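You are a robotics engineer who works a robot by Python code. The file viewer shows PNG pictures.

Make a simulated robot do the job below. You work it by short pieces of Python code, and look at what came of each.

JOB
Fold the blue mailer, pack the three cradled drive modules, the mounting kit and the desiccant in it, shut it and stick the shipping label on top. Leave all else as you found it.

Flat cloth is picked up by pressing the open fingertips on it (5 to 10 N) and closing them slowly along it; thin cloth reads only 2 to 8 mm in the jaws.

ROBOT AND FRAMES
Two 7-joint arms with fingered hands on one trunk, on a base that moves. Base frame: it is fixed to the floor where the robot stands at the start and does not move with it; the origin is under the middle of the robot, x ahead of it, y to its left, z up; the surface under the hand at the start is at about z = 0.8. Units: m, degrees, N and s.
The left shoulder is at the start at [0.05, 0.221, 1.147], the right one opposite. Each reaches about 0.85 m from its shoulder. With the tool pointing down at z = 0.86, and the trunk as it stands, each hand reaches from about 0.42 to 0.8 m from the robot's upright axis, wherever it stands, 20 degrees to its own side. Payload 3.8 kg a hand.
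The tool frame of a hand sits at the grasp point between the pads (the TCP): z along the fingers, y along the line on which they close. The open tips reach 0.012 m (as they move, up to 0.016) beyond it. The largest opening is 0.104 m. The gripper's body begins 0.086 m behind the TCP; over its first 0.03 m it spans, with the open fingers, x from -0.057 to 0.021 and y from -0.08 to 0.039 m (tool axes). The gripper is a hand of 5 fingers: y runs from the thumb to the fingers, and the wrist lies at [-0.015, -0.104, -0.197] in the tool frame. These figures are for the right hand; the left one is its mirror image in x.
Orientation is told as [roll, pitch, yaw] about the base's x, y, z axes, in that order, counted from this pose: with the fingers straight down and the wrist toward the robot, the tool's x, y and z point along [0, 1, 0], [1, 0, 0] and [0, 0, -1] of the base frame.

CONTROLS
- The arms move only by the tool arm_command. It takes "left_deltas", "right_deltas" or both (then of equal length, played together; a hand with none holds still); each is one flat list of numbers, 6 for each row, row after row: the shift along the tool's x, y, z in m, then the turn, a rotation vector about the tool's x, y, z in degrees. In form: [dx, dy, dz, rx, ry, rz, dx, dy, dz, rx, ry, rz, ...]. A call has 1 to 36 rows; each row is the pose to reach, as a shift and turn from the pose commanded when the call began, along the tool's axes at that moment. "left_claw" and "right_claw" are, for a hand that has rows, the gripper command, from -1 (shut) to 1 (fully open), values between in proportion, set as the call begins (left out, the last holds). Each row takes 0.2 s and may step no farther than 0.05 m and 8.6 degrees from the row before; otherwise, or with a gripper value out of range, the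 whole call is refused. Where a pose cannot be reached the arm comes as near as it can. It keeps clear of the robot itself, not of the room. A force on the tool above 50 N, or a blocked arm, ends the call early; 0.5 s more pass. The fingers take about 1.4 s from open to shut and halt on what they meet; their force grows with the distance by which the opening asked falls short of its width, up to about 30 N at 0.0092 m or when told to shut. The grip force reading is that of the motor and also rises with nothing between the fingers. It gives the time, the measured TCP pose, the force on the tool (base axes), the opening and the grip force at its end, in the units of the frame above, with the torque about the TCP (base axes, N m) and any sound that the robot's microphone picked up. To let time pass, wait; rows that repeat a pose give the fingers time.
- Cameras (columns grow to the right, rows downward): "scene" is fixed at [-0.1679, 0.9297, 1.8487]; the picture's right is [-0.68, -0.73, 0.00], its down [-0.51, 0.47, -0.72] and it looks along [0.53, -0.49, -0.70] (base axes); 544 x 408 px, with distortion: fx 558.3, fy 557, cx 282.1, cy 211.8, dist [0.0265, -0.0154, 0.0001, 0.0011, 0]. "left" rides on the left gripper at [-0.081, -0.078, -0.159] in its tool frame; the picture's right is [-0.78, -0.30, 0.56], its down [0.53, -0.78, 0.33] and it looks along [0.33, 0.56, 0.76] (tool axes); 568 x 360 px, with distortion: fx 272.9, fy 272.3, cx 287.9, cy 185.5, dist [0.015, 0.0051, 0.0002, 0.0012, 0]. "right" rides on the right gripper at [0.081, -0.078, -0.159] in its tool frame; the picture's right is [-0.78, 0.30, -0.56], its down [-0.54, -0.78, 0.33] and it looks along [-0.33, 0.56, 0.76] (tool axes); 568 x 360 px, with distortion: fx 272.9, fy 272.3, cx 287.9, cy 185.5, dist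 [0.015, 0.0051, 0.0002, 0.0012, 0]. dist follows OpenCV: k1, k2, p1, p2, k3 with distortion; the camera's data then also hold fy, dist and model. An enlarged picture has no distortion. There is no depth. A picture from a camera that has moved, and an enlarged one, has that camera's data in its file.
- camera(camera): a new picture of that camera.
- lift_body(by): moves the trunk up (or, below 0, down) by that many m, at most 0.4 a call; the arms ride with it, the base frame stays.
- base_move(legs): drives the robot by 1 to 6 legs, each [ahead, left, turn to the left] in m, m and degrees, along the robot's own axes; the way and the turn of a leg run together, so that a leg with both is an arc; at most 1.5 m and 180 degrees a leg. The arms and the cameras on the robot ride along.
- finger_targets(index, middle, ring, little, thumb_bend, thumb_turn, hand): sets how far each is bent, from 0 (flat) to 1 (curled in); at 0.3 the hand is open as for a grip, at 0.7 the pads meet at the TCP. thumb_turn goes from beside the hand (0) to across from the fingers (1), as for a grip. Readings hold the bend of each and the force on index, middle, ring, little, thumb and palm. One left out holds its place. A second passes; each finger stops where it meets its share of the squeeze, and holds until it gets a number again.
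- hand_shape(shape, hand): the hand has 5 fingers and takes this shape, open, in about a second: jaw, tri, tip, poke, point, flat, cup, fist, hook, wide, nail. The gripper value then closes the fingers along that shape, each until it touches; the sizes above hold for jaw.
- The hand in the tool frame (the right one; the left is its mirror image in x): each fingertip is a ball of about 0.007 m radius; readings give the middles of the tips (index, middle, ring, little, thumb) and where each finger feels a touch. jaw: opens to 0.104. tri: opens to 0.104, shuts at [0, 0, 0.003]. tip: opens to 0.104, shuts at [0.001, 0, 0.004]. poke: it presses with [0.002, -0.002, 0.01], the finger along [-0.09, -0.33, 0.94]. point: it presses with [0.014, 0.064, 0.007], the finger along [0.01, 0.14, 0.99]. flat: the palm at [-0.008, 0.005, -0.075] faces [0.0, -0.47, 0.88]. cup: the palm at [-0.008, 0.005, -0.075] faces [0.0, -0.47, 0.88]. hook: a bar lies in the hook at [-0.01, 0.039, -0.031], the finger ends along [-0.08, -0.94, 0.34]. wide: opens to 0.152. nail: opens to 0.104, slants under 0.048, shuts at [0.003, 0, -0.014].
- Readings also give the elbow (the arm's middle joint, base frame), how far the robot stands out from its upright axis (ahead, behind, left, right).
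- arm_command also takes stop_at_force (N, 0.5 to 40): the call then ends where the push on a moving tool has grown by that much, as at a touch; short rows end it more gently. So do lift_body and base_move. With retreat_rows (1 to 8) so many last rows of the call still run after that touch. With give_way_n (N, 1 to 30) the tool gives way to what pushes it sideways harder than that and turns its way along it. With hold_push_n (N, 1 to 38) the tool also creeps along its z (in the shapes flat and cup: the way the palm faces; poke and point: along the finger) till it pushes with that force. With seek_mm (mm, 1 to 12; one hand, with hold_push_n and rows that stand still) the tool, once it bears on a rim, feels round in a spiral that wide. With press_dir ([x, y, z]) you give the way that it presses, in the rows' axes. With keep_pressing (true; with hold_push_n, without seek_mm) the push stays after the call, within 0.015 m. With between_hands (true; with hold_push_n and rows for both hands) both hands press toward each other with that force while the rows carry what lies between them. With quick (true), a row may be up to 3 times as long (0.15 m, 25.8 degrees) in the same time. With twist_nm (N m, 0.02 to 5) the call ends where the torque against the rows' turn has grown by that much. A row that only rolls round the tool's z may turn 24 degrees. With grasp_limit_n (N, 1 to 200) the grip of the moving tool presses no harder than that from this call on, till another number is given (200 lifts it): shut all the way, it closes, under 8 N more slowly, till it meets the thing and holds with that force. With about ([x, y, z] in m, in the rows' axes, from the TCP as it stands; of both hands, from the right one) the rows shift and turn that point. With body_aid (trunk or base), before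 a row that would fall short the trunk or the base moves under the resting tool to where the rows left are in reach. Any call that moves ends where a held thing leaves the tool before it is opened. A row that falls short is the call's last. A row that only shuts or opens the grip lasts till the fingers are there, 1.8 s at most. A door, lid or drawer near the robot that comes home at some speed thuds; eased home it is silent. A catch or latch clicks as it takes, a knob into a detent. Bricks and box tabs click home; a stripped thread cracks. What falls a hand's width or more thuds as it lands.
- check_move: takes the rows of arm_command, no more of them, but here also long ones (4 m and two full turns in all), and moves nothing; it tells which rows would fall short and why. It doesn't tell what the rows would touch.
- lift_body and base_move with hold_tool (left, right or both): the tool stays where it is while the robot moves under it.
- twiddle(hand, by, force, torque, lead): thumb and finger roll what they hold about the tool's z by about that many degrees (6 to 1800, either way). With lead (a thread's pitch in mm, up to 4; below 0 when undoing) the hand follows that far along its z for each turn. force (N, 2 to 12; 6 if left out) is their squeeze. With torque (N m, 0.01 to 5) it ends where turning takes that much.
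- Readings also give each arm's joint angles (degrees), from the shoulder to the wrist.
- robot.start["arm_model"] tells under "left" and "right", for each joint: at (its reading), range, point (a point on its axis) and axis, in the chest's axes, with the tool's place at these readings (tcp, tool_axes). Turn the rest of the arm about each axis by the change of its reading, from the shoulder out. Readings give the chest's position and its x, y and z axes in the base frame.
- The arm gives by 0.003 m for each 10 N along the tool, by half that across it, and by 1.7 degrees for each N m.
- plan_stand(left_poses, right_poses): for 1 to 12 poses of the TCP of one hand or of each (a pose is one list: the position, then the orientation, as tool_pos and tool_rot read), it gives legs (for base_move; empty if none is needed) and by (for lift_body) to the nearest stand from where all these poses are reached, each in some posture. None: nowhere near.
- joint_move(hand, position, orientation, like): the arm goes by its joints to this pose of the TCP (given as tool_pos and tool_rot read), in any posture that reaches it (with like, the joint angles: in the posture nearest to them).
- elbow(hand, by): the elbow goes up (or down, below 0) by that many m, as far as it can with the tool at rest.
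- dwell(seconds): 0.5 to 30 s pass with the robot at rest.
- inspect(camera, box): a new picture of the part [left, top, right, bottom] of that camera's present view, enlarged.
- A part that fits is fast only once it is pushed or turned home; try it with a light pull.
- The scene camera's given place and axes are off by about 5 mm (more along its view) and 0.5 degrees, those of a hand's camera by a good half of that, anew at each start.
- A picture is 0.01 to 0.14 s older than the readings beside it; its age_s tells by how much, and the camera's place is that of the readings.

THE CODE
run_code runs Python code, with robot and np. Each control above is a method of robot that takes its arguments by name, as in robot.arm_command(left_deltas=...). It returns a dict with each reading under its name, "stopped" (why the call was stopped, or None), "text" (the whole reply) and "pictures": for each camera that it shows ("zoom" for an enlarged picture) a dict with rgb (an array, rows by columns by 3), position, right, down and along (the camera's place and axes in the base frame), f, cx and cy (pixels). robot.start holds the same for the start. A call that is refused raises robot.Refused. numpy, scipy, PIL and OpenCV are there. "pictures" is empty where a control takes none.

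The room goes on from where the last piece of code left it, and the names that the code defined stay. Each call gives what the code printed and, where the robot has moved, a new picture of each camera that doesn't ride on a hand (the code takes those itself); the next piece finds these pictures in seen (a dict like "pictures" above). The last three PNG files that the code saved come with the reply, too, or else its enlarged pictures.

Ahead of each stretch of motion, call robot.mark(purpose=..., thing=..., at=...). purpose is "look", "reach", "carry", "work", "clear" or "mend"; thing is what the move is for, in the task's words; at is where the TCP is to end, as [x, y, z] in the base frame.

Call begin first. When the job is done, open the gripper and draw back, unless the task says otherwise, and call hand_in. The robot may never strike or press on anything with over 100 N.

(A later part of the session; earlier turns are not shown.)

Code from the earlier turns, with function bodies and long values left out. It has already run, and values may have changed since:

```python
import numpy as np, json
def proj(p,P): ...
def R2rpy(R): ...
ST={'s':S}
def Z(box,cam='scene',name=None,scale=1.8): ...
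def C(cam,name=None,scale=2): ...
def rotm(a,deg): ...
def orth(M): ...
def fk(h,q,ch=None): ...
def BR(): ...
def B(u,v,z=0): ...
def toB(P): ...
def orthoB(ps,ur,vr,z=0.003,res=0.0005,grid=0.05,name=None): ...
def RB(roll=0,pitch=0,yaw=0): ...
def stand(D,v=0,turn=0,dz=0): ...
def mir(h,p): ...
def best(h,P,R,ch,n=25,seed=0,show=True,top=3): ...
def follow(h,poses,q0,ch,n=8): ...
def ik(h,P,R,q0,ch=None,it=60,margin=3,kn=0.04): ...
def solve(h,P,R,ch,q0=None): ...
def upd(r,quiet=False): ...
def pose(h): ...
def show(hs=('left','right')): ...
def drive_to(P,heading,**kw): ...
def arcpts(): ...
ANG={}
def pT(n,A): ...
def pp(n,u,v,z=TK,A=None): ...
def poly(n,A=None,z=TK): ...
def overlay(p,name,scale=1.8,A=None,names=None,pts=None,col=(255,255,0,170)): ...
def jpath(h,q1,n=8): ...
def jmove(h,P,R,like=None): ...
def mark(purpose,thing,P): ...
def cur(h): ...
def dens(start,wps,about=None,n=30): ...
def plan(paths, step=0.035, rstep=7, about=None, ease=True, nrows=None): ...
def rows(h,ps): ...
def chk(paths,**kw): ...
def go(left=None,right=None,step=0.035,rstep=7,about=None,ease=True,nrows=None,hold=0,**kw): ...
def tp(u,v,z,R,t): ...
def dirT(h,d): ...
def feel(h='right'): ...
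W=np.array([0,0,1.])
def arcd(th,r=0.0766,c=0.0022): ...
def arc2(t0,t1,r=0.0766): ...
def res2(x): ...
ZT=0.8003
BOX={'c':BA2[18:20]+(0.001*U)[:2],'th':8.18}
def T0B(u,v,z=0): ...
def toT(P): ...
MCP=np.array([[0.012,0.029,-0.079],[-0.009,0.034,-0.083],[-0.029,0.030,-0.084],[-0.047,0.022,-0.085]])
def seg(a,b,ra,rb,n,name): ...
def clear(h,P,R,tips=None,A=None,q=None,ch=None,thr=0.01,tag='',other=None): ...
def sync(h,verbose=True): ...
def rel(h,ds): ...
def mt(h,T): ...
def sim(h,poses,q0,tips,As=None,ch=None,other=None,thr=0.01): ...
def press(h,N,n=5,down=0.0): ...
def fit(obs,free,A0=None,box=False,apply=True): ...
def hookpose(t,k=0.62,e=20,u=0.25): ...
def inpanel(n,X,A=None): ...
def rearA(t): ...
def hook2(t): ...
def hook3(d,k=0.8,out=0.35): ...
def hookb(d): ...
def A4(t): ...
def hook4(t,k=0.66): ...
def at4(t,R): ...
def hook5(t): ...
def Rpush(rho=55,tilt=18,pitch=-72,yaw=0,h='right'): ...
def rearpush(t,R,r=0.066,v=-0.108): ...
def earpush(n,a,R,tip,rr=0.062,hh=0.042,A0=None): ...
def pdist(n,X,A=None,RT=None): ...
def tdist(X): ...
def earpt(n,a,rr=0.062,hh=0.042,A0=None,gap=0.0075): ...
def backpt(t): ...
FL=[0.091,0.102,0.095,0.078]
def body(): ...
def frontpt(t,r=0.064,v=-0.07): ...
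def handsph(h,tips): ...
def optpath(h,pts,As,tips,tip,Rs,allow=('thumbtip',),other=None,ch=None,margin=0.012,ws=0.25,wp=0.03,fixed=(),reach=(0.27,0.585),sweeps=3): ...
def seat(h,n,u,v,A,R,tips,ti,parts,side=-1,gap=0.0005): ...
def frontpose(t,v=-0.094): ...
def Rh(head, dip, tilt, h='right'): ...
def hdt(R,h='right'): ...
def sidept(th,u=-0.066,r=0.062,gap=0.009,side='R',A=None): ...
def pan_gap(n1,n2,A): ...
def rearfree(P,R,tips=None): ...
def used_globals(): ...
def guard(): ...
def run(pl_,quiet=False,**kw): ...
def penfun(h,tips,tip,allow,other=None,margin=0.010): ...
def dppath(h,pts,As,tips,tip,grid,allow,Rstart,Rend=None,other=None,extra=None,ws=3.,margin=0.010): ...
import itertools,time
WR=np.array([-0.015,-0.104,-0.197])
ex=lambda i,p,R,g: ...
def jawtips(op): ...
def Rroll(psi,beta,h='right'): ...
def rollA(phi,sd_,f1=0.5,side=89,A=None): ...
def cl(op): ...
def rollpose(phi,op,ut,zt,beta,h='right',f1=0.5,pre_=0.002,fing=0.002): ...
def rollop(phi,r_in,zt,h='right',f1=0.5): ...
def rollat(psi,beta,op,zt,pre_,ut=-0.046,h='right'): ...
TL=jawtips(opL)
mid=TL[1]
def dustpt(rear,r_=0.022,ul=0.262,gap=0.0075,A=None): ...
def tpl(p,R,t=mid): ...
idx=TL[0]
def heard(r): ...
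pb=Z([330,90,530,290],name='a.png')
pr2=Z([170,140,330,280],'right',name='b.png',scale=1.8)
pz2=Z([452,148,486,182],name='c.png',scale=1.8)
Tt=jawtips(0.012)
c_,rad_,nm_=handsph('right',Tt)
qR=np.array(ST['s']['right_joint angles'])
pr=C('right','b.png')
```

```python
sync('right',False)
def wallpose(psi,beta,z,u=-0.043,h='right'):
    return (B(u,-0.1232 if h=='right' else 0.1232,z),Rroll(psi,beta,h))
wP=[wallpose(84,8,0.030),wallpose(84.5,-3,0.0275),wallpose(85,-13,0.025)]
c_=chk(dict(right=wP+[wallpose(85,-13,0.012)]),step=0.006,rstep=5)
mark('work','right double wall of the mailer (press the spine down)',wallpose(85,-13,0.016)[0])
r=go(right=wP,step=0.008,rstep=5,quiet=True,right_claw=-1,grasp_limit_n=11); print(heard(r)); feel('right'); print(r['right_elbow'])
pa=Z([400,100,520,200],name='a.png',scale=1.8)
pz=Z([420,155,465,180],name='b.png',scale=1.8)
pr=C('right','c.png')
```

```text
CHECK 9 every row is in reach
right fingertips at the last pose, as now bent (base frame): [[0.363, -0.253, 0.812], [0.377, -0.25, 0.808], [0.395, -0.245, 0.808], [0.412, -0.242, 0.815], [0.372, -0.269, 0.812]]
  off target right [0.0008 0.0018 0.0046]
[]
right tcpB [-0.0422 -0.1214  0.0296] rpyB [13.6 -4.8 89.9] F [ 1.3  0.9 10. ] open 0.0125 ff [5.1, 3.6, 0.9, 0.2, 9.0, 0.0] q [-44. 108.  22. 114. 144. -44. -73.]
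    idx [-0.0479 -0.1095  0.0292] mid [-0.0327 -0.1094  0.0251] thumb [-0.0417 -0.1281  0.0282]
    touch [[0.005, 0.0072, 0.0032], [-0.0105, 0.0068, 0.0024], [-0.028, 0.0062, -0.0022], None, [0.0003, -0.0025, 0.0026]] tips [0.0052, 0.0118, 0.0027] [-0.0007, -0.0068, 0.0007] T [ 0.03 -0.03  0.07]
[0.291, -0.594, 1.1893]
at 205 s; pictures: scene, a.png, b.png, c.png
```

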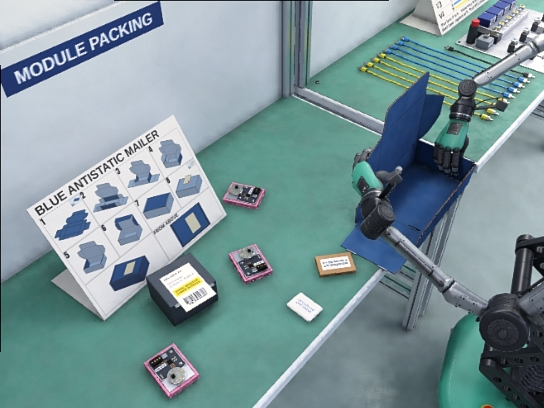

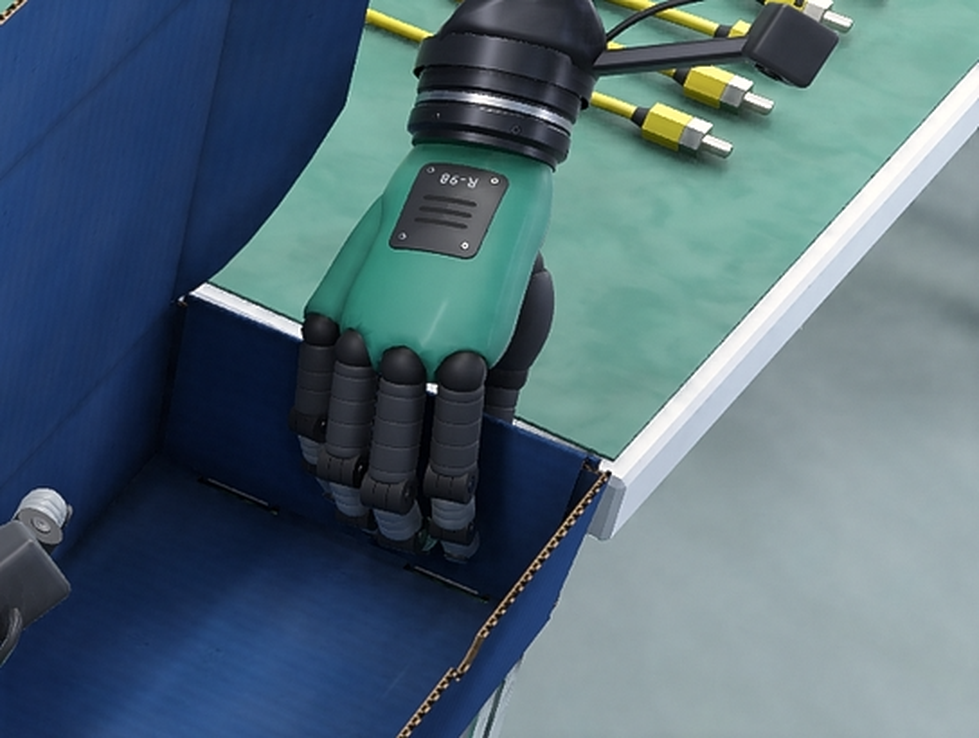

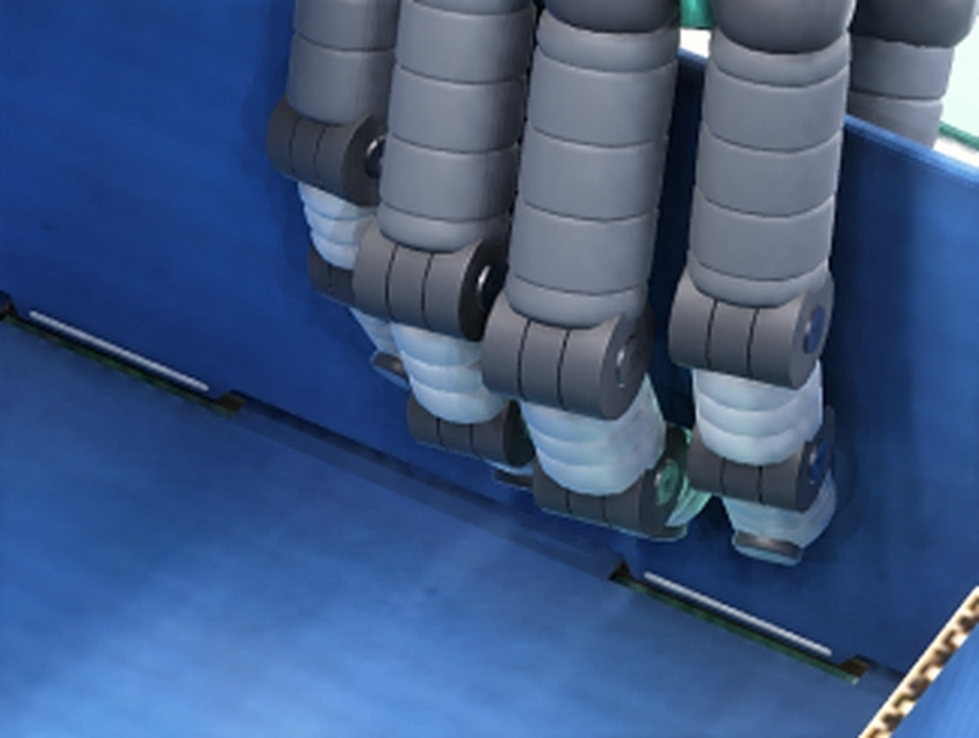

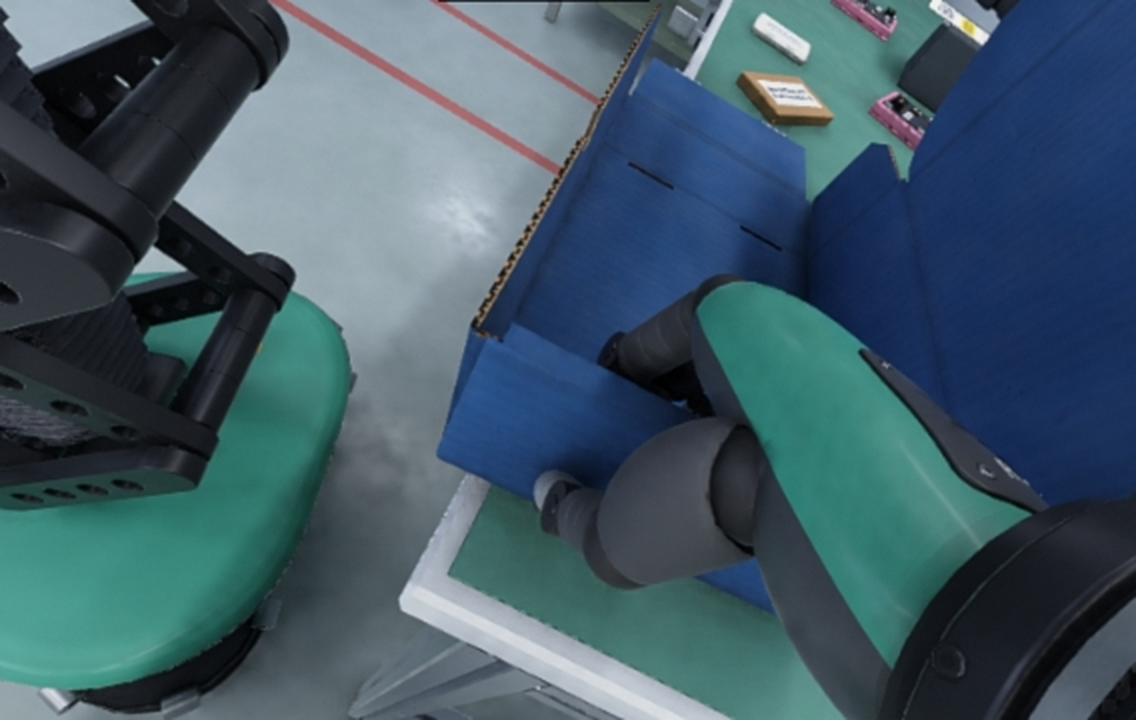

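```python
sync('right',False)
r=run({'right':rel('right',[-W*0.003*(i+1) for i in range(6)]+[-W*0.018])},quiet=True,stop_at_force=26); print(heard(r)); feel('right'); print(r['right_touch'])
pa=Z([400,100,520,200],name='a.png',scale=1.8)
pz=Z([420,155,465,180],name='b.png',scale=1.8)
```

```text
off target right [0.0023 0.0022 0.0088]
[]
right tcpB [-0.041  -0.1207  0.0159] rpyB [12.5 -4.7 90.4] F [-2.  -0.5 22.4] open 0.0143 ff [4.0, 2.3, 0.5, 0.4, 9.7, 12.7] q [-47. 109.  24. 113. 144. -42. -75.]
    idx [-0.0467 -0.1097  0.0149] mid [-0.0315 -0.1093  0.0122] thumb [-0.0418 -0.1287  0.0143]
    touch [[0.0058, 0.0061, 0.0014], [-0.0106, 0.0063, 0.003], [-0.0278, 0.0061, -0.0006], [-0.043, 0.006, -0.0124], [0.0011, -0.0037, 0.0002]] tips [0.0051, 0.0109, 0.0031] [0.0007, -0.0081, 0.0011] T [-0.11 -0.84  0.19]
[[0.0058, 0.0061, 0.0014], [-0.0106, 0.0063, 0.003], [-0.0278, 0.0061, -0.0006], [-0.043, 0.006, -0.0124], [0.0011, -0.0037, 0.0002]]
at 207 s; pictures: scene, a.png, b.png
```

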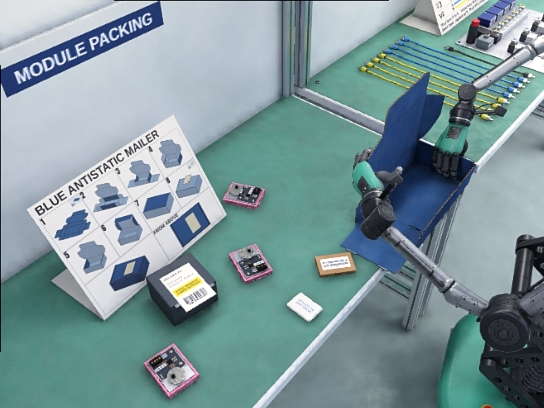

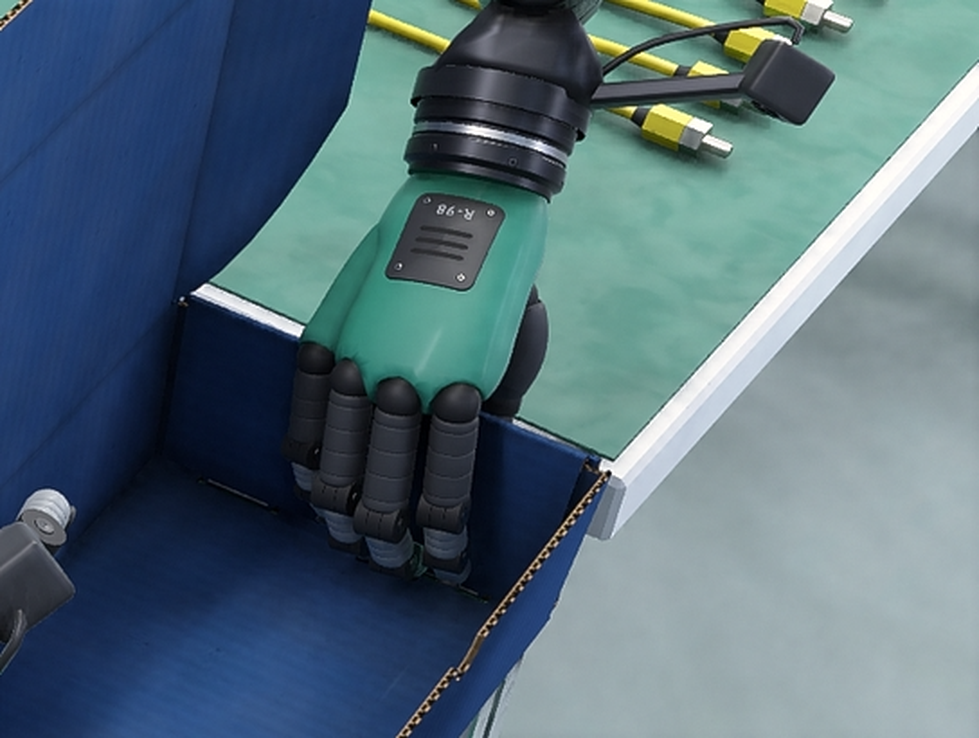

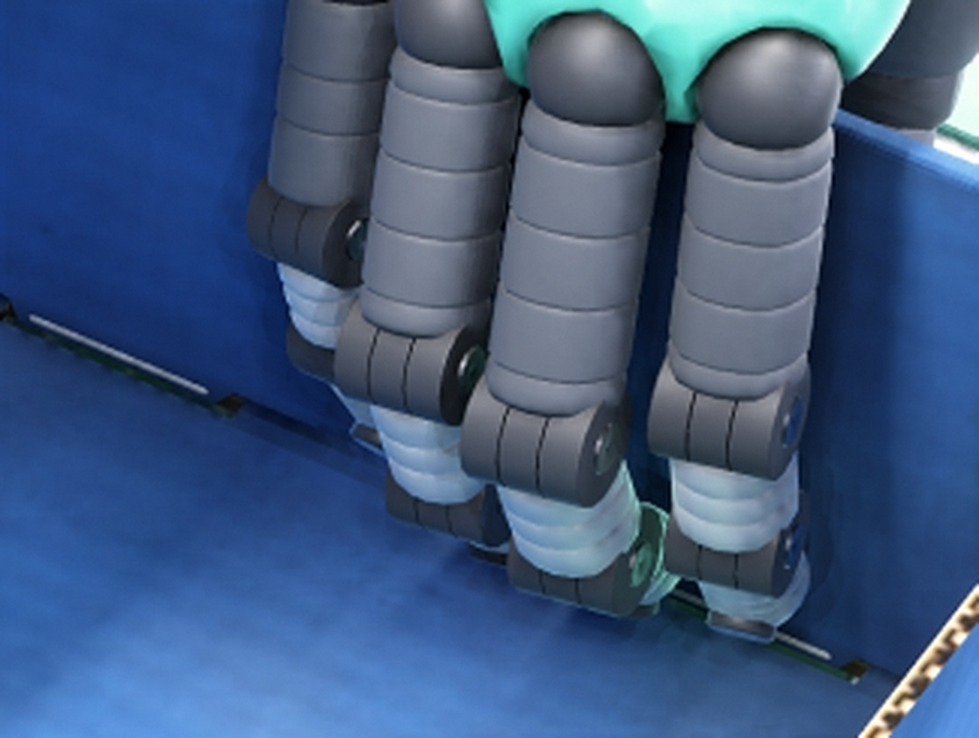

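```python
sync('right',False); P,R=cur('right')
ps_=[(P-W*0.005*f,BR()@rotm([0,1,0],7*f)@rotm([-1,0,0],1.5*f)@BR().T@R) for f in (0.2,0.4,0.6,0.8,1,1)]
print(np.round(R2rpy(BR().T@ps_[-1][1]),1))
r=run({'right':ps_},quiet=True,stop_at_force=22); print(heard(r)); feel('right')
pa=Z([400,100,520,200],name='a.png',scale=1.8)
pz=Z([420,155,465,180],name='b.png',scale=1.8)
pr=Z([210,140,330,240],'right',name='c.png',scale=1.8)
```

```text
[19.5 -3.2 90. ]
  off target right [0.0026 0.005  0.014 ]
['heard: click, click']
right tcpB [-0.0406 -0.1182  0.016 ] rpyB [16.3 -3.7 90.7] F [-5.9 -1.8 35.7] open 0.0128 ff [1.8, 1.2, 6.9, 0.1, 10.3, 23.1] q [-51. 113.  27. 109. 148. -45. -75.]
    idx [-0.0465 -0.1077  0.0172] mid [-0.0313 -0.1076  0.0109] thumb [-0.0419 -0.1299  0.0137]
    touch [[0.006, 0.0039, 0.0019], [-0.0136, 0.0053, 0.0048], [-0.0313, 0.0075, 0.0062], None, [0.0015, -0.0041, 0.0024]] tips [0.0057, 0.0106, 0.0011] [0.0009, -0.0118, 0.0019] T [-0.26 -2.2   0.33]
at 209 s; pictures: scene, a.png, b.png, c.png
```

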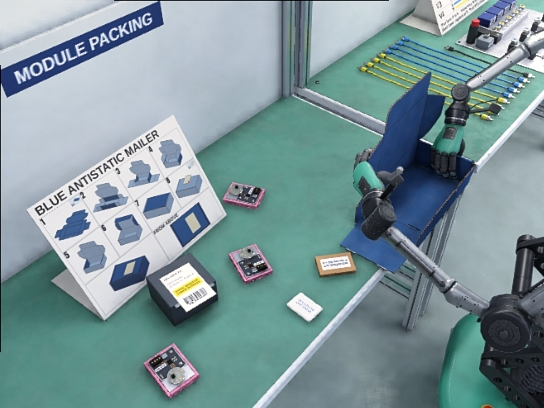

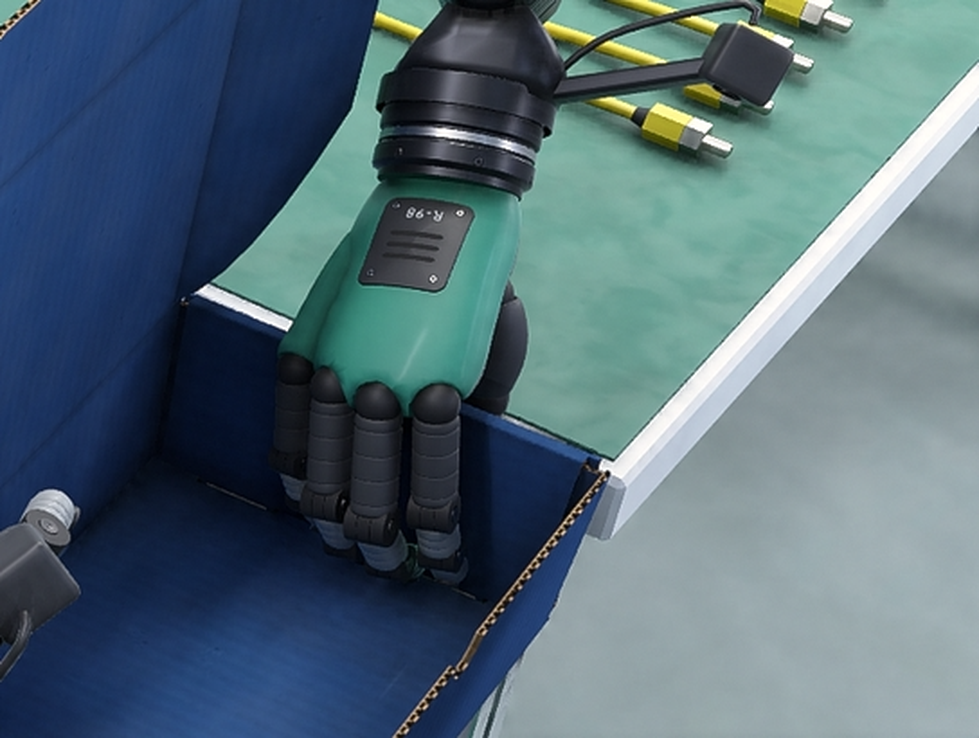

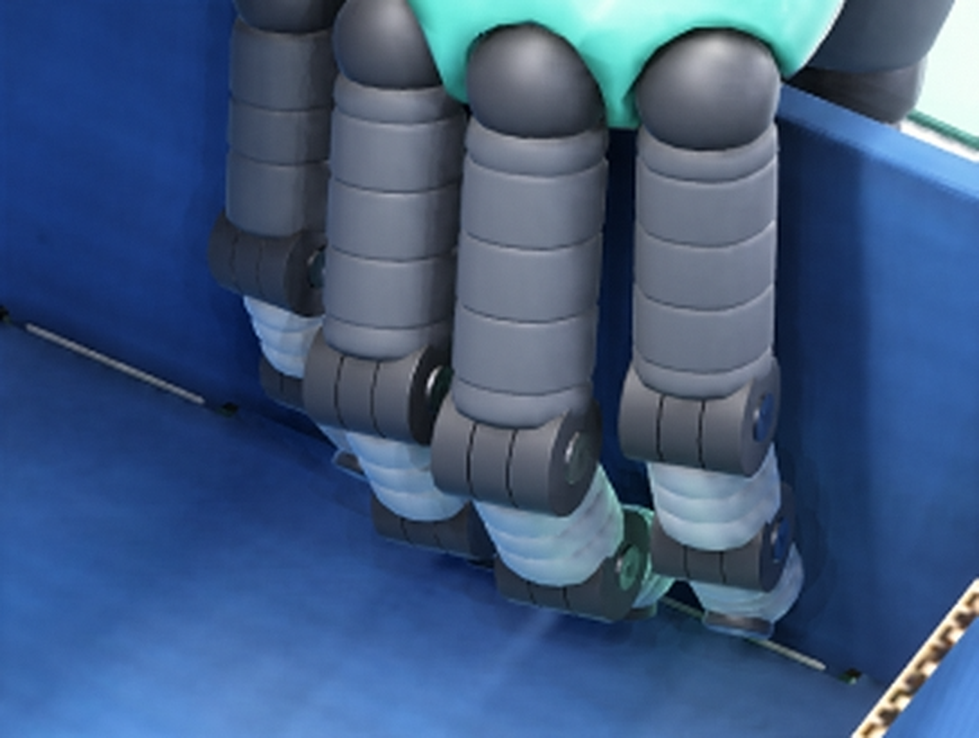

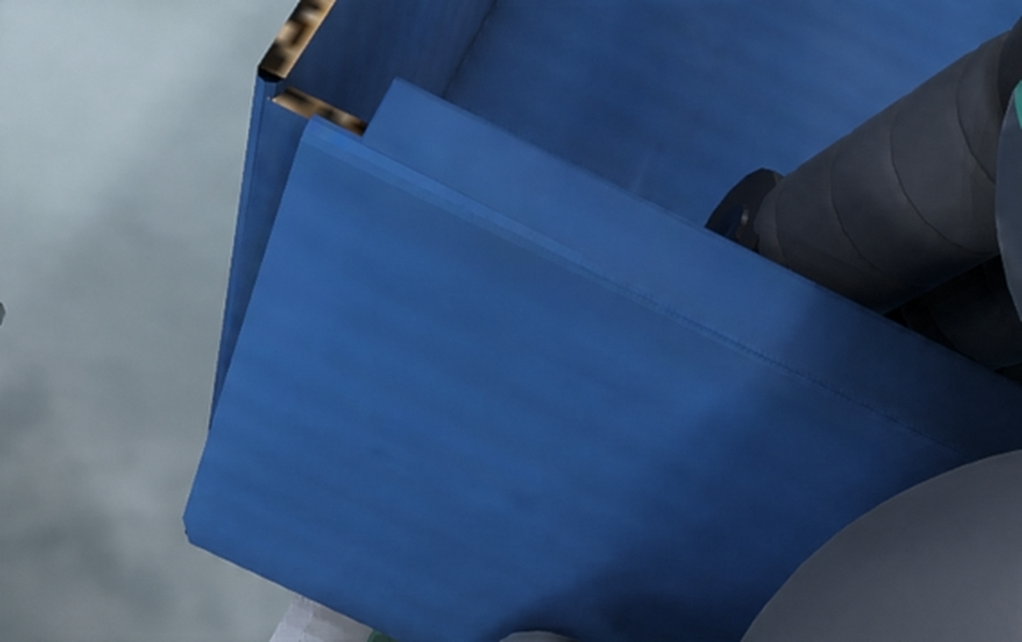

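```python
ANG.update(spR=90,inR=90,sideR=90)
pb=Z([330,60,530,290],name='a.png')
pl_c=C('left','b.png')
```

```text
at 209 s; pictures: a.png, b.png
```

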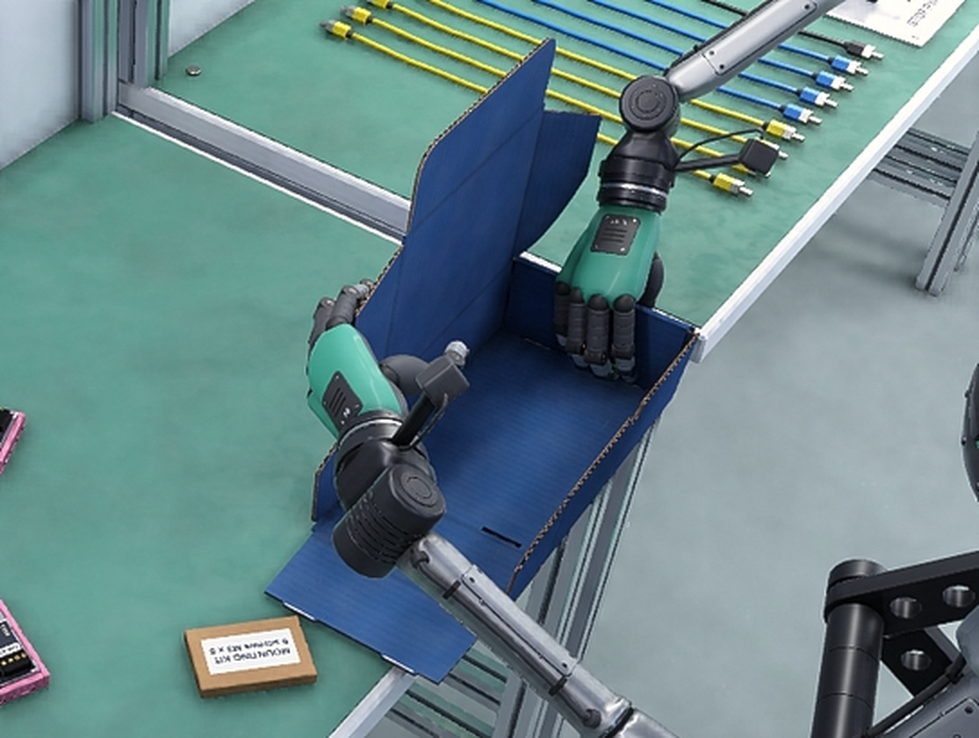

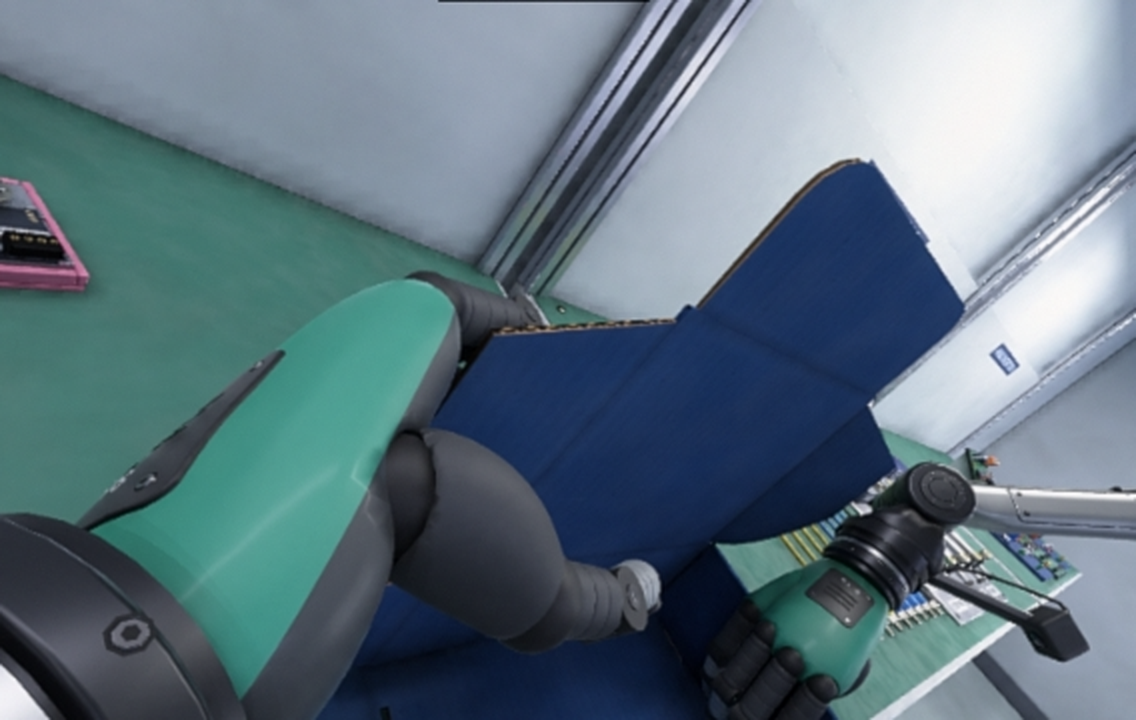

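```python
A=fit([(pb,1.8,[('inL',77.2,286.7,264,592),('inL',-77.2,286.7,439,682),('front',-160.5,-124.7,697,330,0),('base',-61,121,520,545),('base',-27,121,483,528),('rear',160.2,-124.7,514,259),('dustR',292.5,-185,600,116),('dustR',317,-116.7,545,111),('lid',323,116.7,403,240,0),('front',-160.5,124.7,568,495,0),('efL',-143,203,515,570,0)])],['front','rear','lid','dustR'],box=True)
overlay(pb,'a.png',1.8); print(BOX)
angs=[-12,5,25,45,65,85,105,120,132]
ptsE=[];AsE=[]
for a in angs:
    p_,A_=earpt('erL',a,rr=0.060,hh=0.046); A_['erL']=max(a,0); ptsE.append(p_); AsE.append(A_)
shL=fk('left',np.zeros(7))[2][1]
def exL(i,p,R,g,tip=None):
    w=p-R@mir('left',mid if tip is None else tip)+R@mir('left',WR); return max(0,np.linalg.norm(w-shL)-0.575)**2*2e4+max(0,ZT+0.105-w[2])**2*2e4
grid=list(itertools.product([70,80,90,100,110],[15,22,30,38],[66,78,90]))
oth=('right',*pose('right'),None)
wEL=dppath('left',ptsE,AsE,TL,mid,grid,('indextip','middletip','ringtip','indexdist','middledist','ringdist'),Rh(95,20,80,'left'),other=oth,extra=exL,margin=0.009)
qL=np.array(ST['s']['left_joint angles']); PL,RL=pose('left')
preL=[(PL+BR()@[0.008,0.03,-0.003],RL),(PL+BR()@[0.010,0.078,-0.03],RL),tpl(ptsE[0]+BR()@[0.003,0.035,0.04],wEL[0][1])]
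sim('left',preL+wEL,qL,TL,[ANG]*3+AsE,other=oth,thr=0.012)
chk(dict(left=preL+wEL))
```

```text
{'front': np.float64(87.4), 'rear': np.float64(89.3), 'lid': np.float64(1.4), 'dustR': np.float64(23.7)} box (array([0.002 , 0.0028]), np.float64(9.85)) res mm [ 1.2 -0.7 -0.1  0.2 -0.7  0.8 -0.1  0.2 -0.6 -0.6  0.3 -1.2  0.7 -0.9 -0.7  0.6  0.2  0.2 -0.8  0.9  0.5  0.6]
{'c': array([ 0.3925, -0.1303]), 'th': np.float64(9.84568538970332)}
[(90, 30, 78), (90, 30, 78), (90, 30, 78), (90, 30, 78), (90, 30, 78), (90, 30, 78), (90, 30, 78), (90, 30, 78), (90, 30, 78)] [0.0, 0.0, 0.0, 0.0, 0.0, 0.0, 0.0, 0.0, 0.0]
    0 q[ 32  19 -14  91  99 -60   9] e0.000/0 w[-0.03  0.37  0.19] left dustL:indextip 9
    1 q[ 33  21 -11  82 104 -65   1] e0.000/0 w[-0.02  0.42  0.16] left 
    2 q[ 33  26 -17  85  94 -61  -3] e0.000/0 w[-0.03  0.41  0.16] left 
    3 q[ 30  24 -20  84  92 -56  -6] e0.000/0 w[-0.03  0.38  0.12] left erL:indextip 9
    4 q[ 27  26 -19  88  93 -55  -5] e0.000/0 w[-0.05  0.38  0.12] left erL:indextip -4
    5 q[ 23  29 -19  93  94 -54  -4] e0.000/0 w[-0.07  0.38  0.12] left erL:indextip -6
    6 q[ 19  31 -19  98  94 -52  -2] e0.000/0 w[-0.09  0.37  0.12] left erL:indextip -7
    7 q[ 17  32 -20 103  92 -49   0] e0.000/0 w[-0.1   0.35  0.12] left erL:indextip -7
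    8 q[ 15  32 -22 106  90 -47   2] e0.000/0 w[-0.11  0.33  0.12] left erL:indextip -7
    9 q[ 16  32 -25 107  87 -44   5] e0.000/0 w[-0.11  0.31  0.12] left erL:indextip -6
    10 q[ 17  31 -27 107  84 -43   7] e0.000/0 w[-0.11  0.3   0.12] left erL:indextip -4
    11 q[ 19  30 -29 106  83 -42   9] e0.000/0 w[-0.1   0.29  0.12] left erL:indextip -2
CHECK 12 every row is in reach
left fingertips at the last pose, as now bent (base frame): [[0.409, -0.04, 0.864], [0.41, -0.031, 0.849], [0.413, -0.02, 0.838], [0.414, -0.002, 0.831], [0.335, -0.041, 0.846]]
at 209 s; pictures: scene, a.png
```

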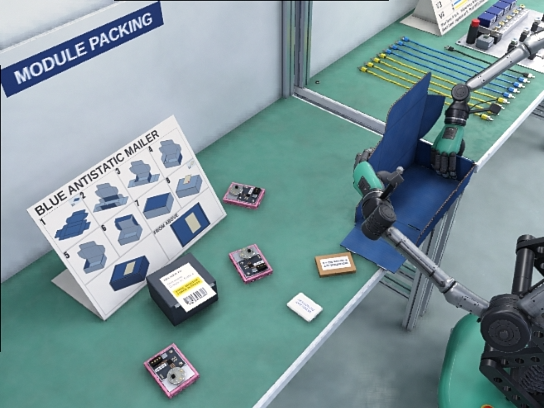

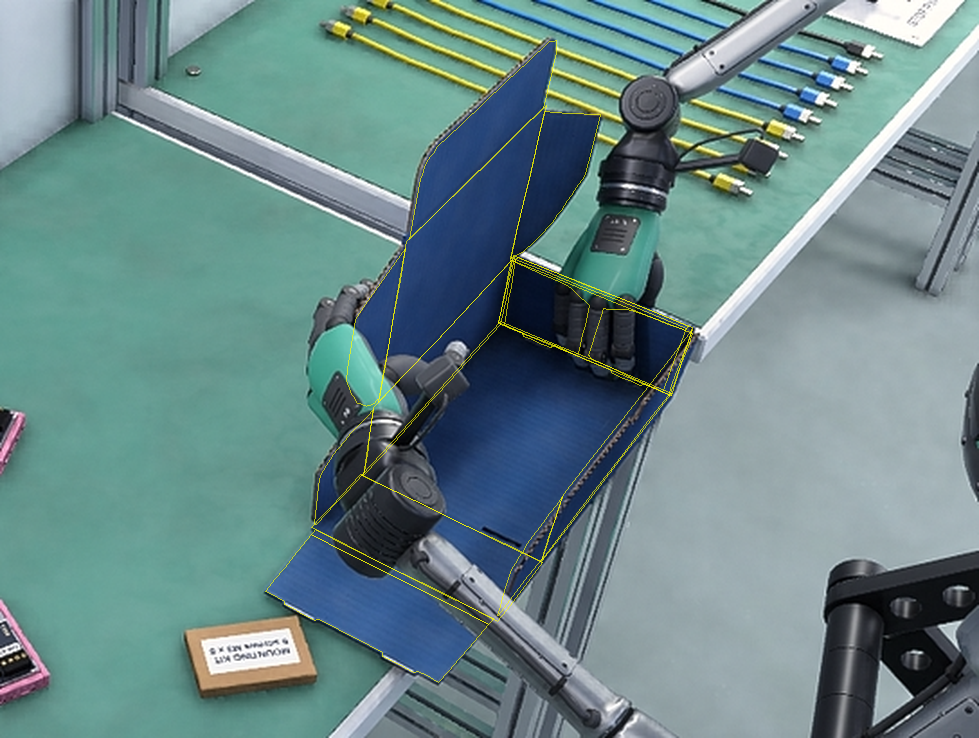

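```python
ANG.update(front=85,lid=0.5)
Re=Rh(90,30,78,'left')
angs=[-14,5,25,45,65,85,105,120,131]
wEL=[tpl(earpt('erL',a,rr=0.056,hh=0.053)[0],Re,idx) for a in angs]
AsE=[{**ANG,'erL':max(a,0)} for a in angs]
preL[2]=(wEL[0][0]+BR()@[0.002,0.04,0.035],Re)
sim('left',preL+wEL,qL,TL,[ANG]*3+AsE,other=oth,thr=0.009)
sync('left',False); sync('right',False); P,R=cur('right')
wh=[(P+W*0.006,BR()@rotm([0,1,0],-3.5)@BR().T@R)]
mark('reach','left rear ear of the mailer',wEL[0][0])
r=go(left=preL+wEL[:1],right=wh,step=0.03,quiet=True); print(heard(r)); feel('right')
if not r['stopped']:
    sync('left',False); mark('work','left rear ear of the mailer',wEL[-1][0])
    r=go(left=wEL[1:],step=0.016,quiet=True); print(heard(r)); feel('left')
pb=Z([330,110,510,290],name='a.png'); overlay(pb,'a.png',1.8,{**ANG,'erL':131})
pr=C('right','b.png'); overlay(pr,'b.png',2,{**ANG,'erL':131},names=['erL','efL','front','sideL'])
pl_c=C('left','c.png'); overlay(pl_c,'c.png',2,{**ANG,'erL':131},names=['erL','rear'])
```

```text
0 q[ 32  19 -14  91  99 -60   9] e0.000/0 w[-0.03  0.37  0.19] left dustL:indextip 7
    1 q[ 33  21 -11  82 104 -65   1] e0.000/0 w[-0.02  0.42  0.16] left 
    2 q[ 34  26 -16  81  95 -62  -6] e0.000/0 w[-0.03  0.42  0.15] left 
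    3 q[ 31  23 -20  81  93 -57  -8] e0.000/0 w[-0.03  0.38  0.11] left 
    4 q[ 28  25 -19  85  94 -56  -7] e0.000/0 w[-0.05  0.38  0.11] left erL:indextip 0
    5 q[ 24  28 -19  90  95 -55  -6] e0.000/0 w[-0.06  0.38  0.11] left erL:indextip 1
    6 q[ 20  30 -19  95  94 -53  -4] e0.000/0 w[-0.08  0.37  0.11] left erL:indextip 0
    7 q[ 18  31 -20  99  93 -50  -2] e0.000/0 w[-0.1   0.36  0.11] left erL:indextip 0
    8 q[ 17  31 -22 102  91 -48   0] e0.000/0 w[-0.1   0.34  0.11] left erL:indextip 1
    9 q[ 17  31 -24 104  89 -45   2] e0.000/0 w[-0.11  0.32  0.11] left erL:indextip 0
    10 q[ 18  30 -27 104  87 -44   4] e0.000/0 w[-0.1   0.31  0.11] left erL:indextip 0
    11 q[ 19  30 -28 103  86 -43   5] e0.000/0 w[-0.1   0.3   0.11] left erL:indextip 1
  off target right [0.002  0.0047 0.0088]
[]
right tcpB [-0.0428 -0.1219  0.0161] rpyB [15.7 -3.4 91. ] F [-0.6  1.4 19.4] open 0.0125 ff [3.0, 3.6, 4.9, 0.0, 8.2, 11.0] q [-50. 112.  26. 110. 146. -44. -74.]
    idx [-0.0487 -0.111   0.0149] mid [-0.0326 -0.1095  0.0104] thumb [-0.0437 -0.1308  0.0147]
    touch [[0.006, 0.0069, 0.0026], [-0.0137, 0.0071, 0.0065], [-0.0308, 0.008, 0.0061], None, [0.0013, -0.0038, 0.0023]] tips [0.005, 0.0109, 0.0033] [0.0008, -0.0089, 0.0011] T [-0.15 -0.86  0.27]
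[]
left tcpB [0.0019 0.1087 0.048 ] rpyB [-59.5 -10.2  -6.2] F [-0.6  1.8  0.3] open 0.0598 ff [0.8, 0.0, 0.1, 0.0, 0.1, 0.0] q [ 15.  21. -21. 103.  80. -51.   3.]
    idx [0.0349 0.0987 0.0571] mid [0.0397 0.1062 0.043 ] thumb [-0.0355  0.1099  0.0395]
    touch [[-0.0103, 0.0375, 0.0123], None, None, None, None] tips [-0.0058, 0.035, 0.004] [0.0, -0.0382, 0.0034] T [0.04 0.01 0.01]
at 214 s; pictures: scene, a.png, b.png, c.png
```

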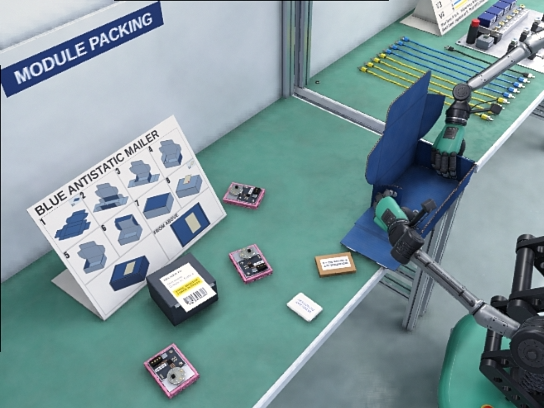

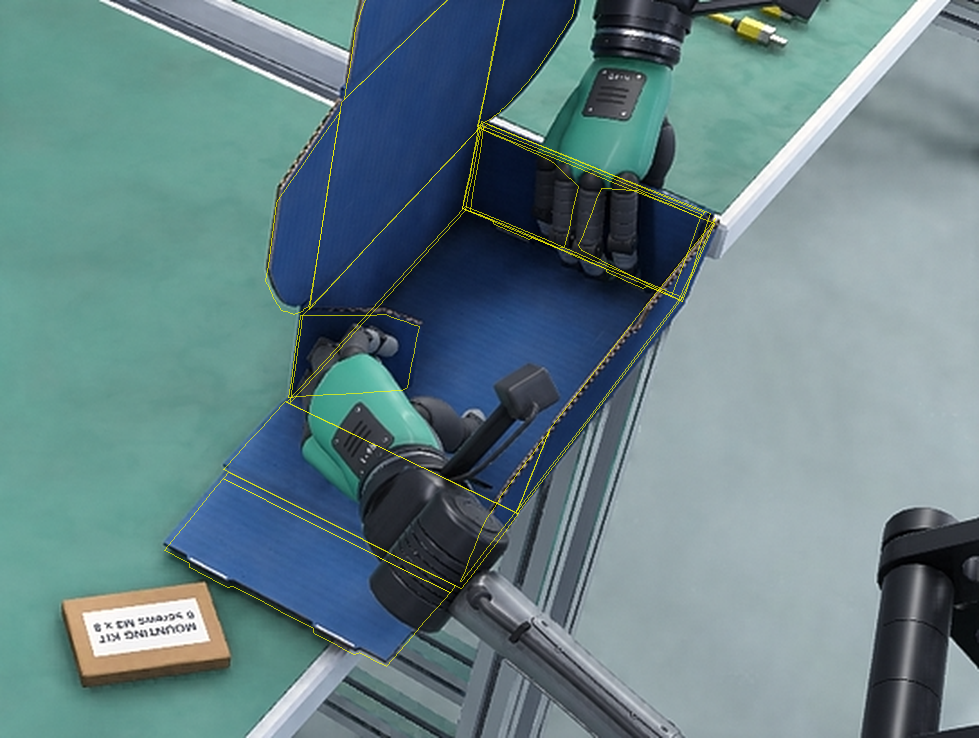

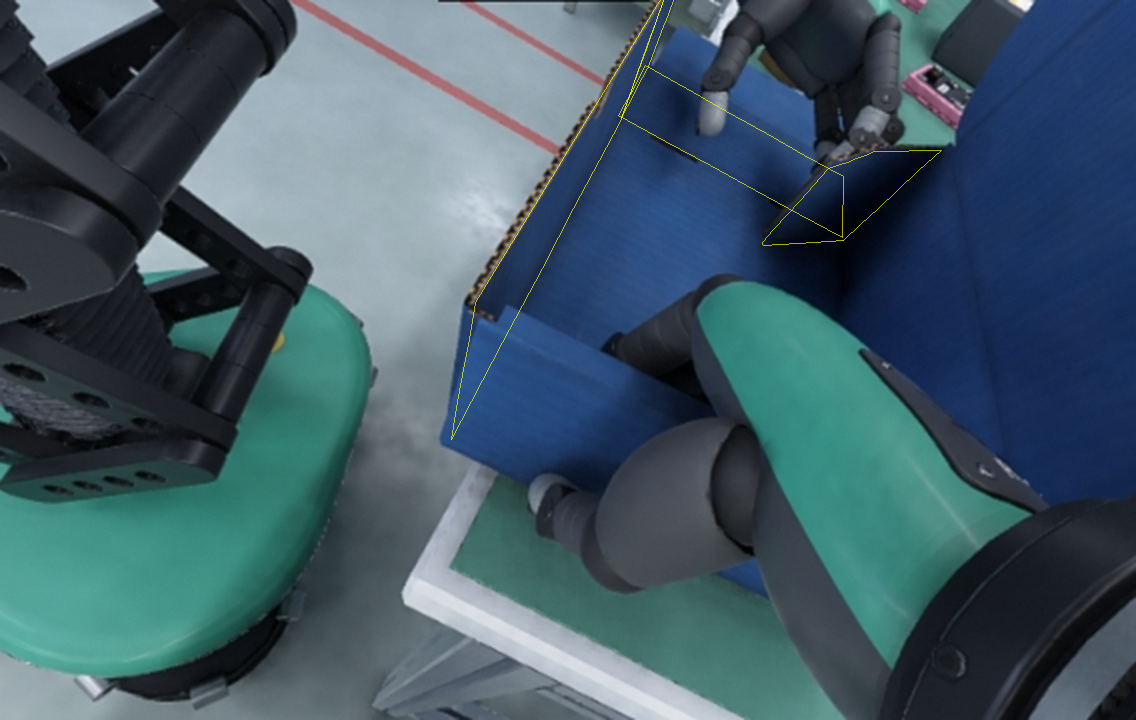

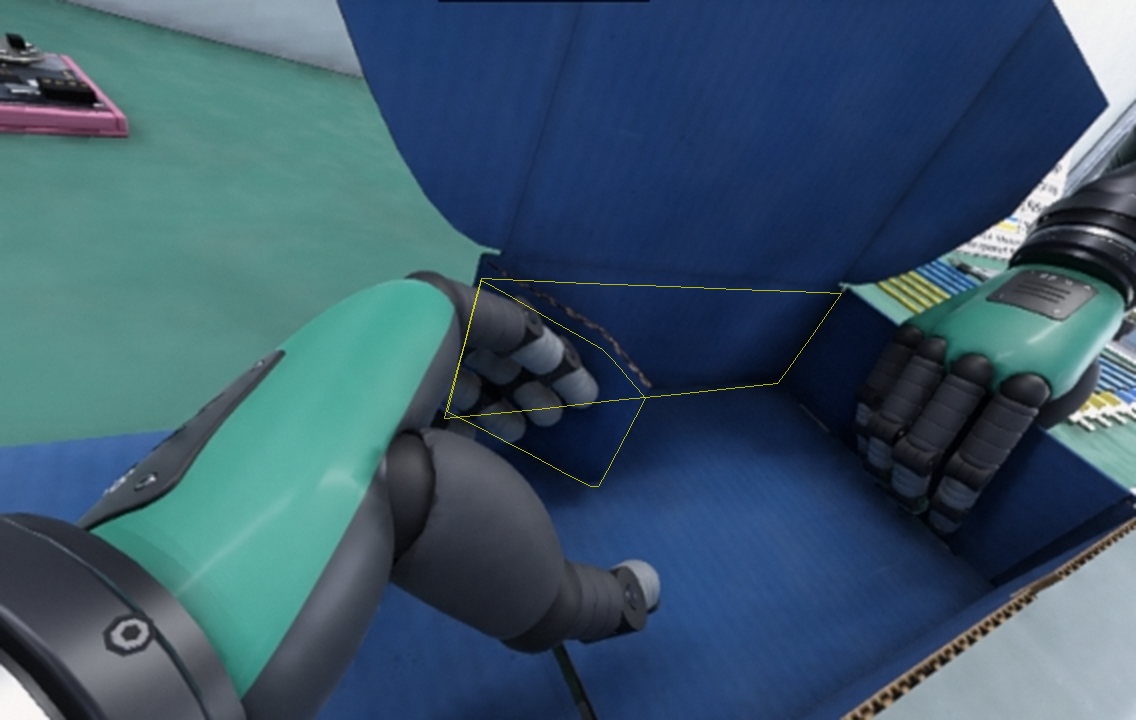

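```python
for T_ in ([-0.193,0.1],[-0.191,0.17],[-0.189,0.25]): print(T_,np.round(toB(T0B(T_[0],T_[1],0)),4))
ANG.update(erL=92)
JO=jawtips(0.104); THJ=JO[4]
oth=('right',*pose('right'),None)
angs=[-12,8,30,50,70,90,108,121,131]
ptsF=[earpt('efL',a,rr=0.058,hh=0.048)[0] for a in angs]; AsF=[{**ANG,'efL':max(a,0)} for a in angs]
def exF(i,p,R,g):
    w=p-R@mir('left',THJ)+R@mir('left',WR); t=toT(w); return max(0,0.085-t[2])**2*2e4*(t[0]>-0.26)
grid=list(itertools.product([45,55,65,75],[15,25,35],[0,15,30,45]))
wF=dppath('left',ptsF,AsF,JO,THJ,grid,('thumbtip','thumbdist'),Rh(70,28,40,'left'),Rh(55,15,10,'left'),other=oth,extra=exF)
qL=np.array(ST['s']['left_joint angles'])
pl0=[tpl(earpt('erL',100,rr=0.056,hh=0.053)[0],Re,idx),tpl(B(0.03,0.165,0.075),Re,idx)]
qq=sim('left',pl0,qL,TL,[{**ANG,'erL':100},ANG],other=oth)
qq=sim('left',wF,qq,JO,AsF,other=oth)
# flap lift with the jaw open
A1={**ANG,'efL':92,'front':88}
ths=[0,10,25,40,55,68,78,85,89,89]
us=[-0.072,-0.072,-0.070,-0.068,-0.068,-0.068,-0.068,-0.066,-0.058,-0.05]
rs=[0.062,0.062,0.062,0.062,0.063,0.064,0.064,0.062,0.056,0.045]
gs=[0.011,0.009,0.008,0.0075,0.0075,0.0075,0.0075,0.0075,0.0075,0.0075]
ptsS=[];AsS=[]
for t,u,rr,g in zip(ths,us,rs,gs):
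    p_,A_=sidept(t,u,rr,g,'L',A1); ptsS.append(p_); AsS.append(A_)
grid=list(itertools.product([15,25,35,45,55],[-24,-16,-8,0],[-16,-8,0,8,16,24]))
wSL=dppath('left',ptsS,AsS,JO,THJ,grid,('thumbtip','thumbdist'),Rh(35,-10,0,'left'),Rh(55,-4,8,'left'),other=oth,margin=0.012)
qq=sim('left',wSL,qq,JO,AsS,other=oth,thr=0.012)
```

```text
[-0.193, 0.1] [-0.0581  0.1151  0.    ]
[-0.191, 0.17] [-0.0541  0.1851  0.    ]
[-0.189, 0.25] [-0.0497  0.265   0.    ]
[(55, 25, 15), (55, 25, 15), (55, 25, 15), (55, 25, 15), (55, 25, 15), (55, 25, 15), (55, 25, 15), (55, 25, 15), (55, 25, 15)] [0.0, 0.0, 0.0, 0.0, 0.0, 0.0, 0.0, 0.0, 0.0]
    0 q[ 14  25 -18 103  85 -52   1] e0.000/0 w[-0.11  0.33  0.11] left erL:indextip 0
    1 q[ 16  29 -15 103  90 -55   0] e0.000/0 w[-0.1   0.37  0.13] left 
    0 q[-13  15   2 119 112 -54 -74] e0.000/0 w[-0.22  0.35  0.09] left 
    1 q[ -8  16   0 116 113 -53 -73] e0.000/0 w[-0.2   0.35  0.09] left efL:thumbtip 1
    2 q[ -4  16  -2 113 112 -51 -73] e0.000/0 w[-0.18  0.35  0.09] left efL:thumbtip 0
    3 q[  0  16  -5 111 111 -49 -72] e0.000/0 w[-0.16  0.33  0.09] left efL:thumbtip 1
    4 q[  2  16  -9 109 110 -46 -72] e0.000/0 w[-0.15  0.32  0.1 ] left efL:thumbtip 0
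    5 q[  3  15 -12 109 109 -44 -72] e0.000/0 w[-0.14  0.3   0.1 ] left efL:thumbtip 1
    6 q[  3  15 -15 110 107 -41 -72] e0.000/0 w[-0.14  0.28  0.1 ] left efL:thumbtip 1
    7 q[  3  15 -17 111 107 -39 -72] e0.000/0 w[-0.15  0.27  0.1 ] left efL:thumbtip 1
    8 q[  2  16 -18 112 107 -37 -73] e0.000/0 w[-0.15  0.26  0.09] left efL:thumbtip 0
[(45, -16, 8), (45, -16, 8), (45, -16, 8), (45, -16, 8), (45, -16, 8), (45, -16, 8), (45, -16, 8), (45, -16, 8), (45, -16, 8), (45, -16, 8)] [0.0, 0.0, 0.0, 0.0, 0.0, 0.0, 0.0, 0.0, 0.0, 0.0]
    0 q[   1   -1    5   72  148  -92 -118] e0.000/0 w[-0.19  0.32 -0.11] left sideL:thumb 3; spL:thumb 4; inL:thumb 6; TABLE:thumbtip 9
    1 q[   0   -2    6   76  147  -90 -116] e0.000/0 w[-0.19  0.32 -0.1 ] left sideL:thumbtip 2; spL:thumb 5; inL:thumb 7; TABLE:thumbtip 9
    2 q[  -1   -3    7   80  147  -87 -114] e0.000/0 w[-0.19  0.32 -0.08] left sideL:thumbtip 1; spL:thumbdist 7; inL:thumb 9
    3 q[  -3   -4    6   84  146  -85 -113] e0.000/0 w[-0.19  0.31 -0.07] left sideL:thumbtip 0; spL:thumbdist 9
    4 q[  -4   -5    5   88  145  -82 -112] e0.000/0 w[-0.19  0.3  -0.05] left sideL:thumbtip 0; spL:thumbdist 10
    5 q[  -5   -6    4   91  145  -81 -113] e0.000/0 w[-0.19  0.29 -0.04] left sideL:thumbtip 1; spL:thumbtip 9
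    6 q[  -6   -6    2   92  144  -79 -113] e0.000/0 w[-0.19  0.28 -0.04] left sideL:thumbtip 1; spL:thumbtip 9
    7 q[  -6   -6    1   92  144  -79 -114] e0.000/0 w[-0.19  0.27 -0.04] left efL:thumbtip 10; sideL:thumbtip 0; spL:thumbtip 11
    8 q[  -5   -6    0   90  144  -79 -116] e0.000/0 w[-0.18  0.27 -0.04] left efL:thumbtip 5; sideL:thumbtip 0
    9 q[  -2   -6    0   86  145  -80 -117] e0.000/0 w[-0.17  0.27 -0.05] left efL:thumbtip 6; sideL:thumbtip 0
at 214 s; pictures: none, as the robot has not moved
```

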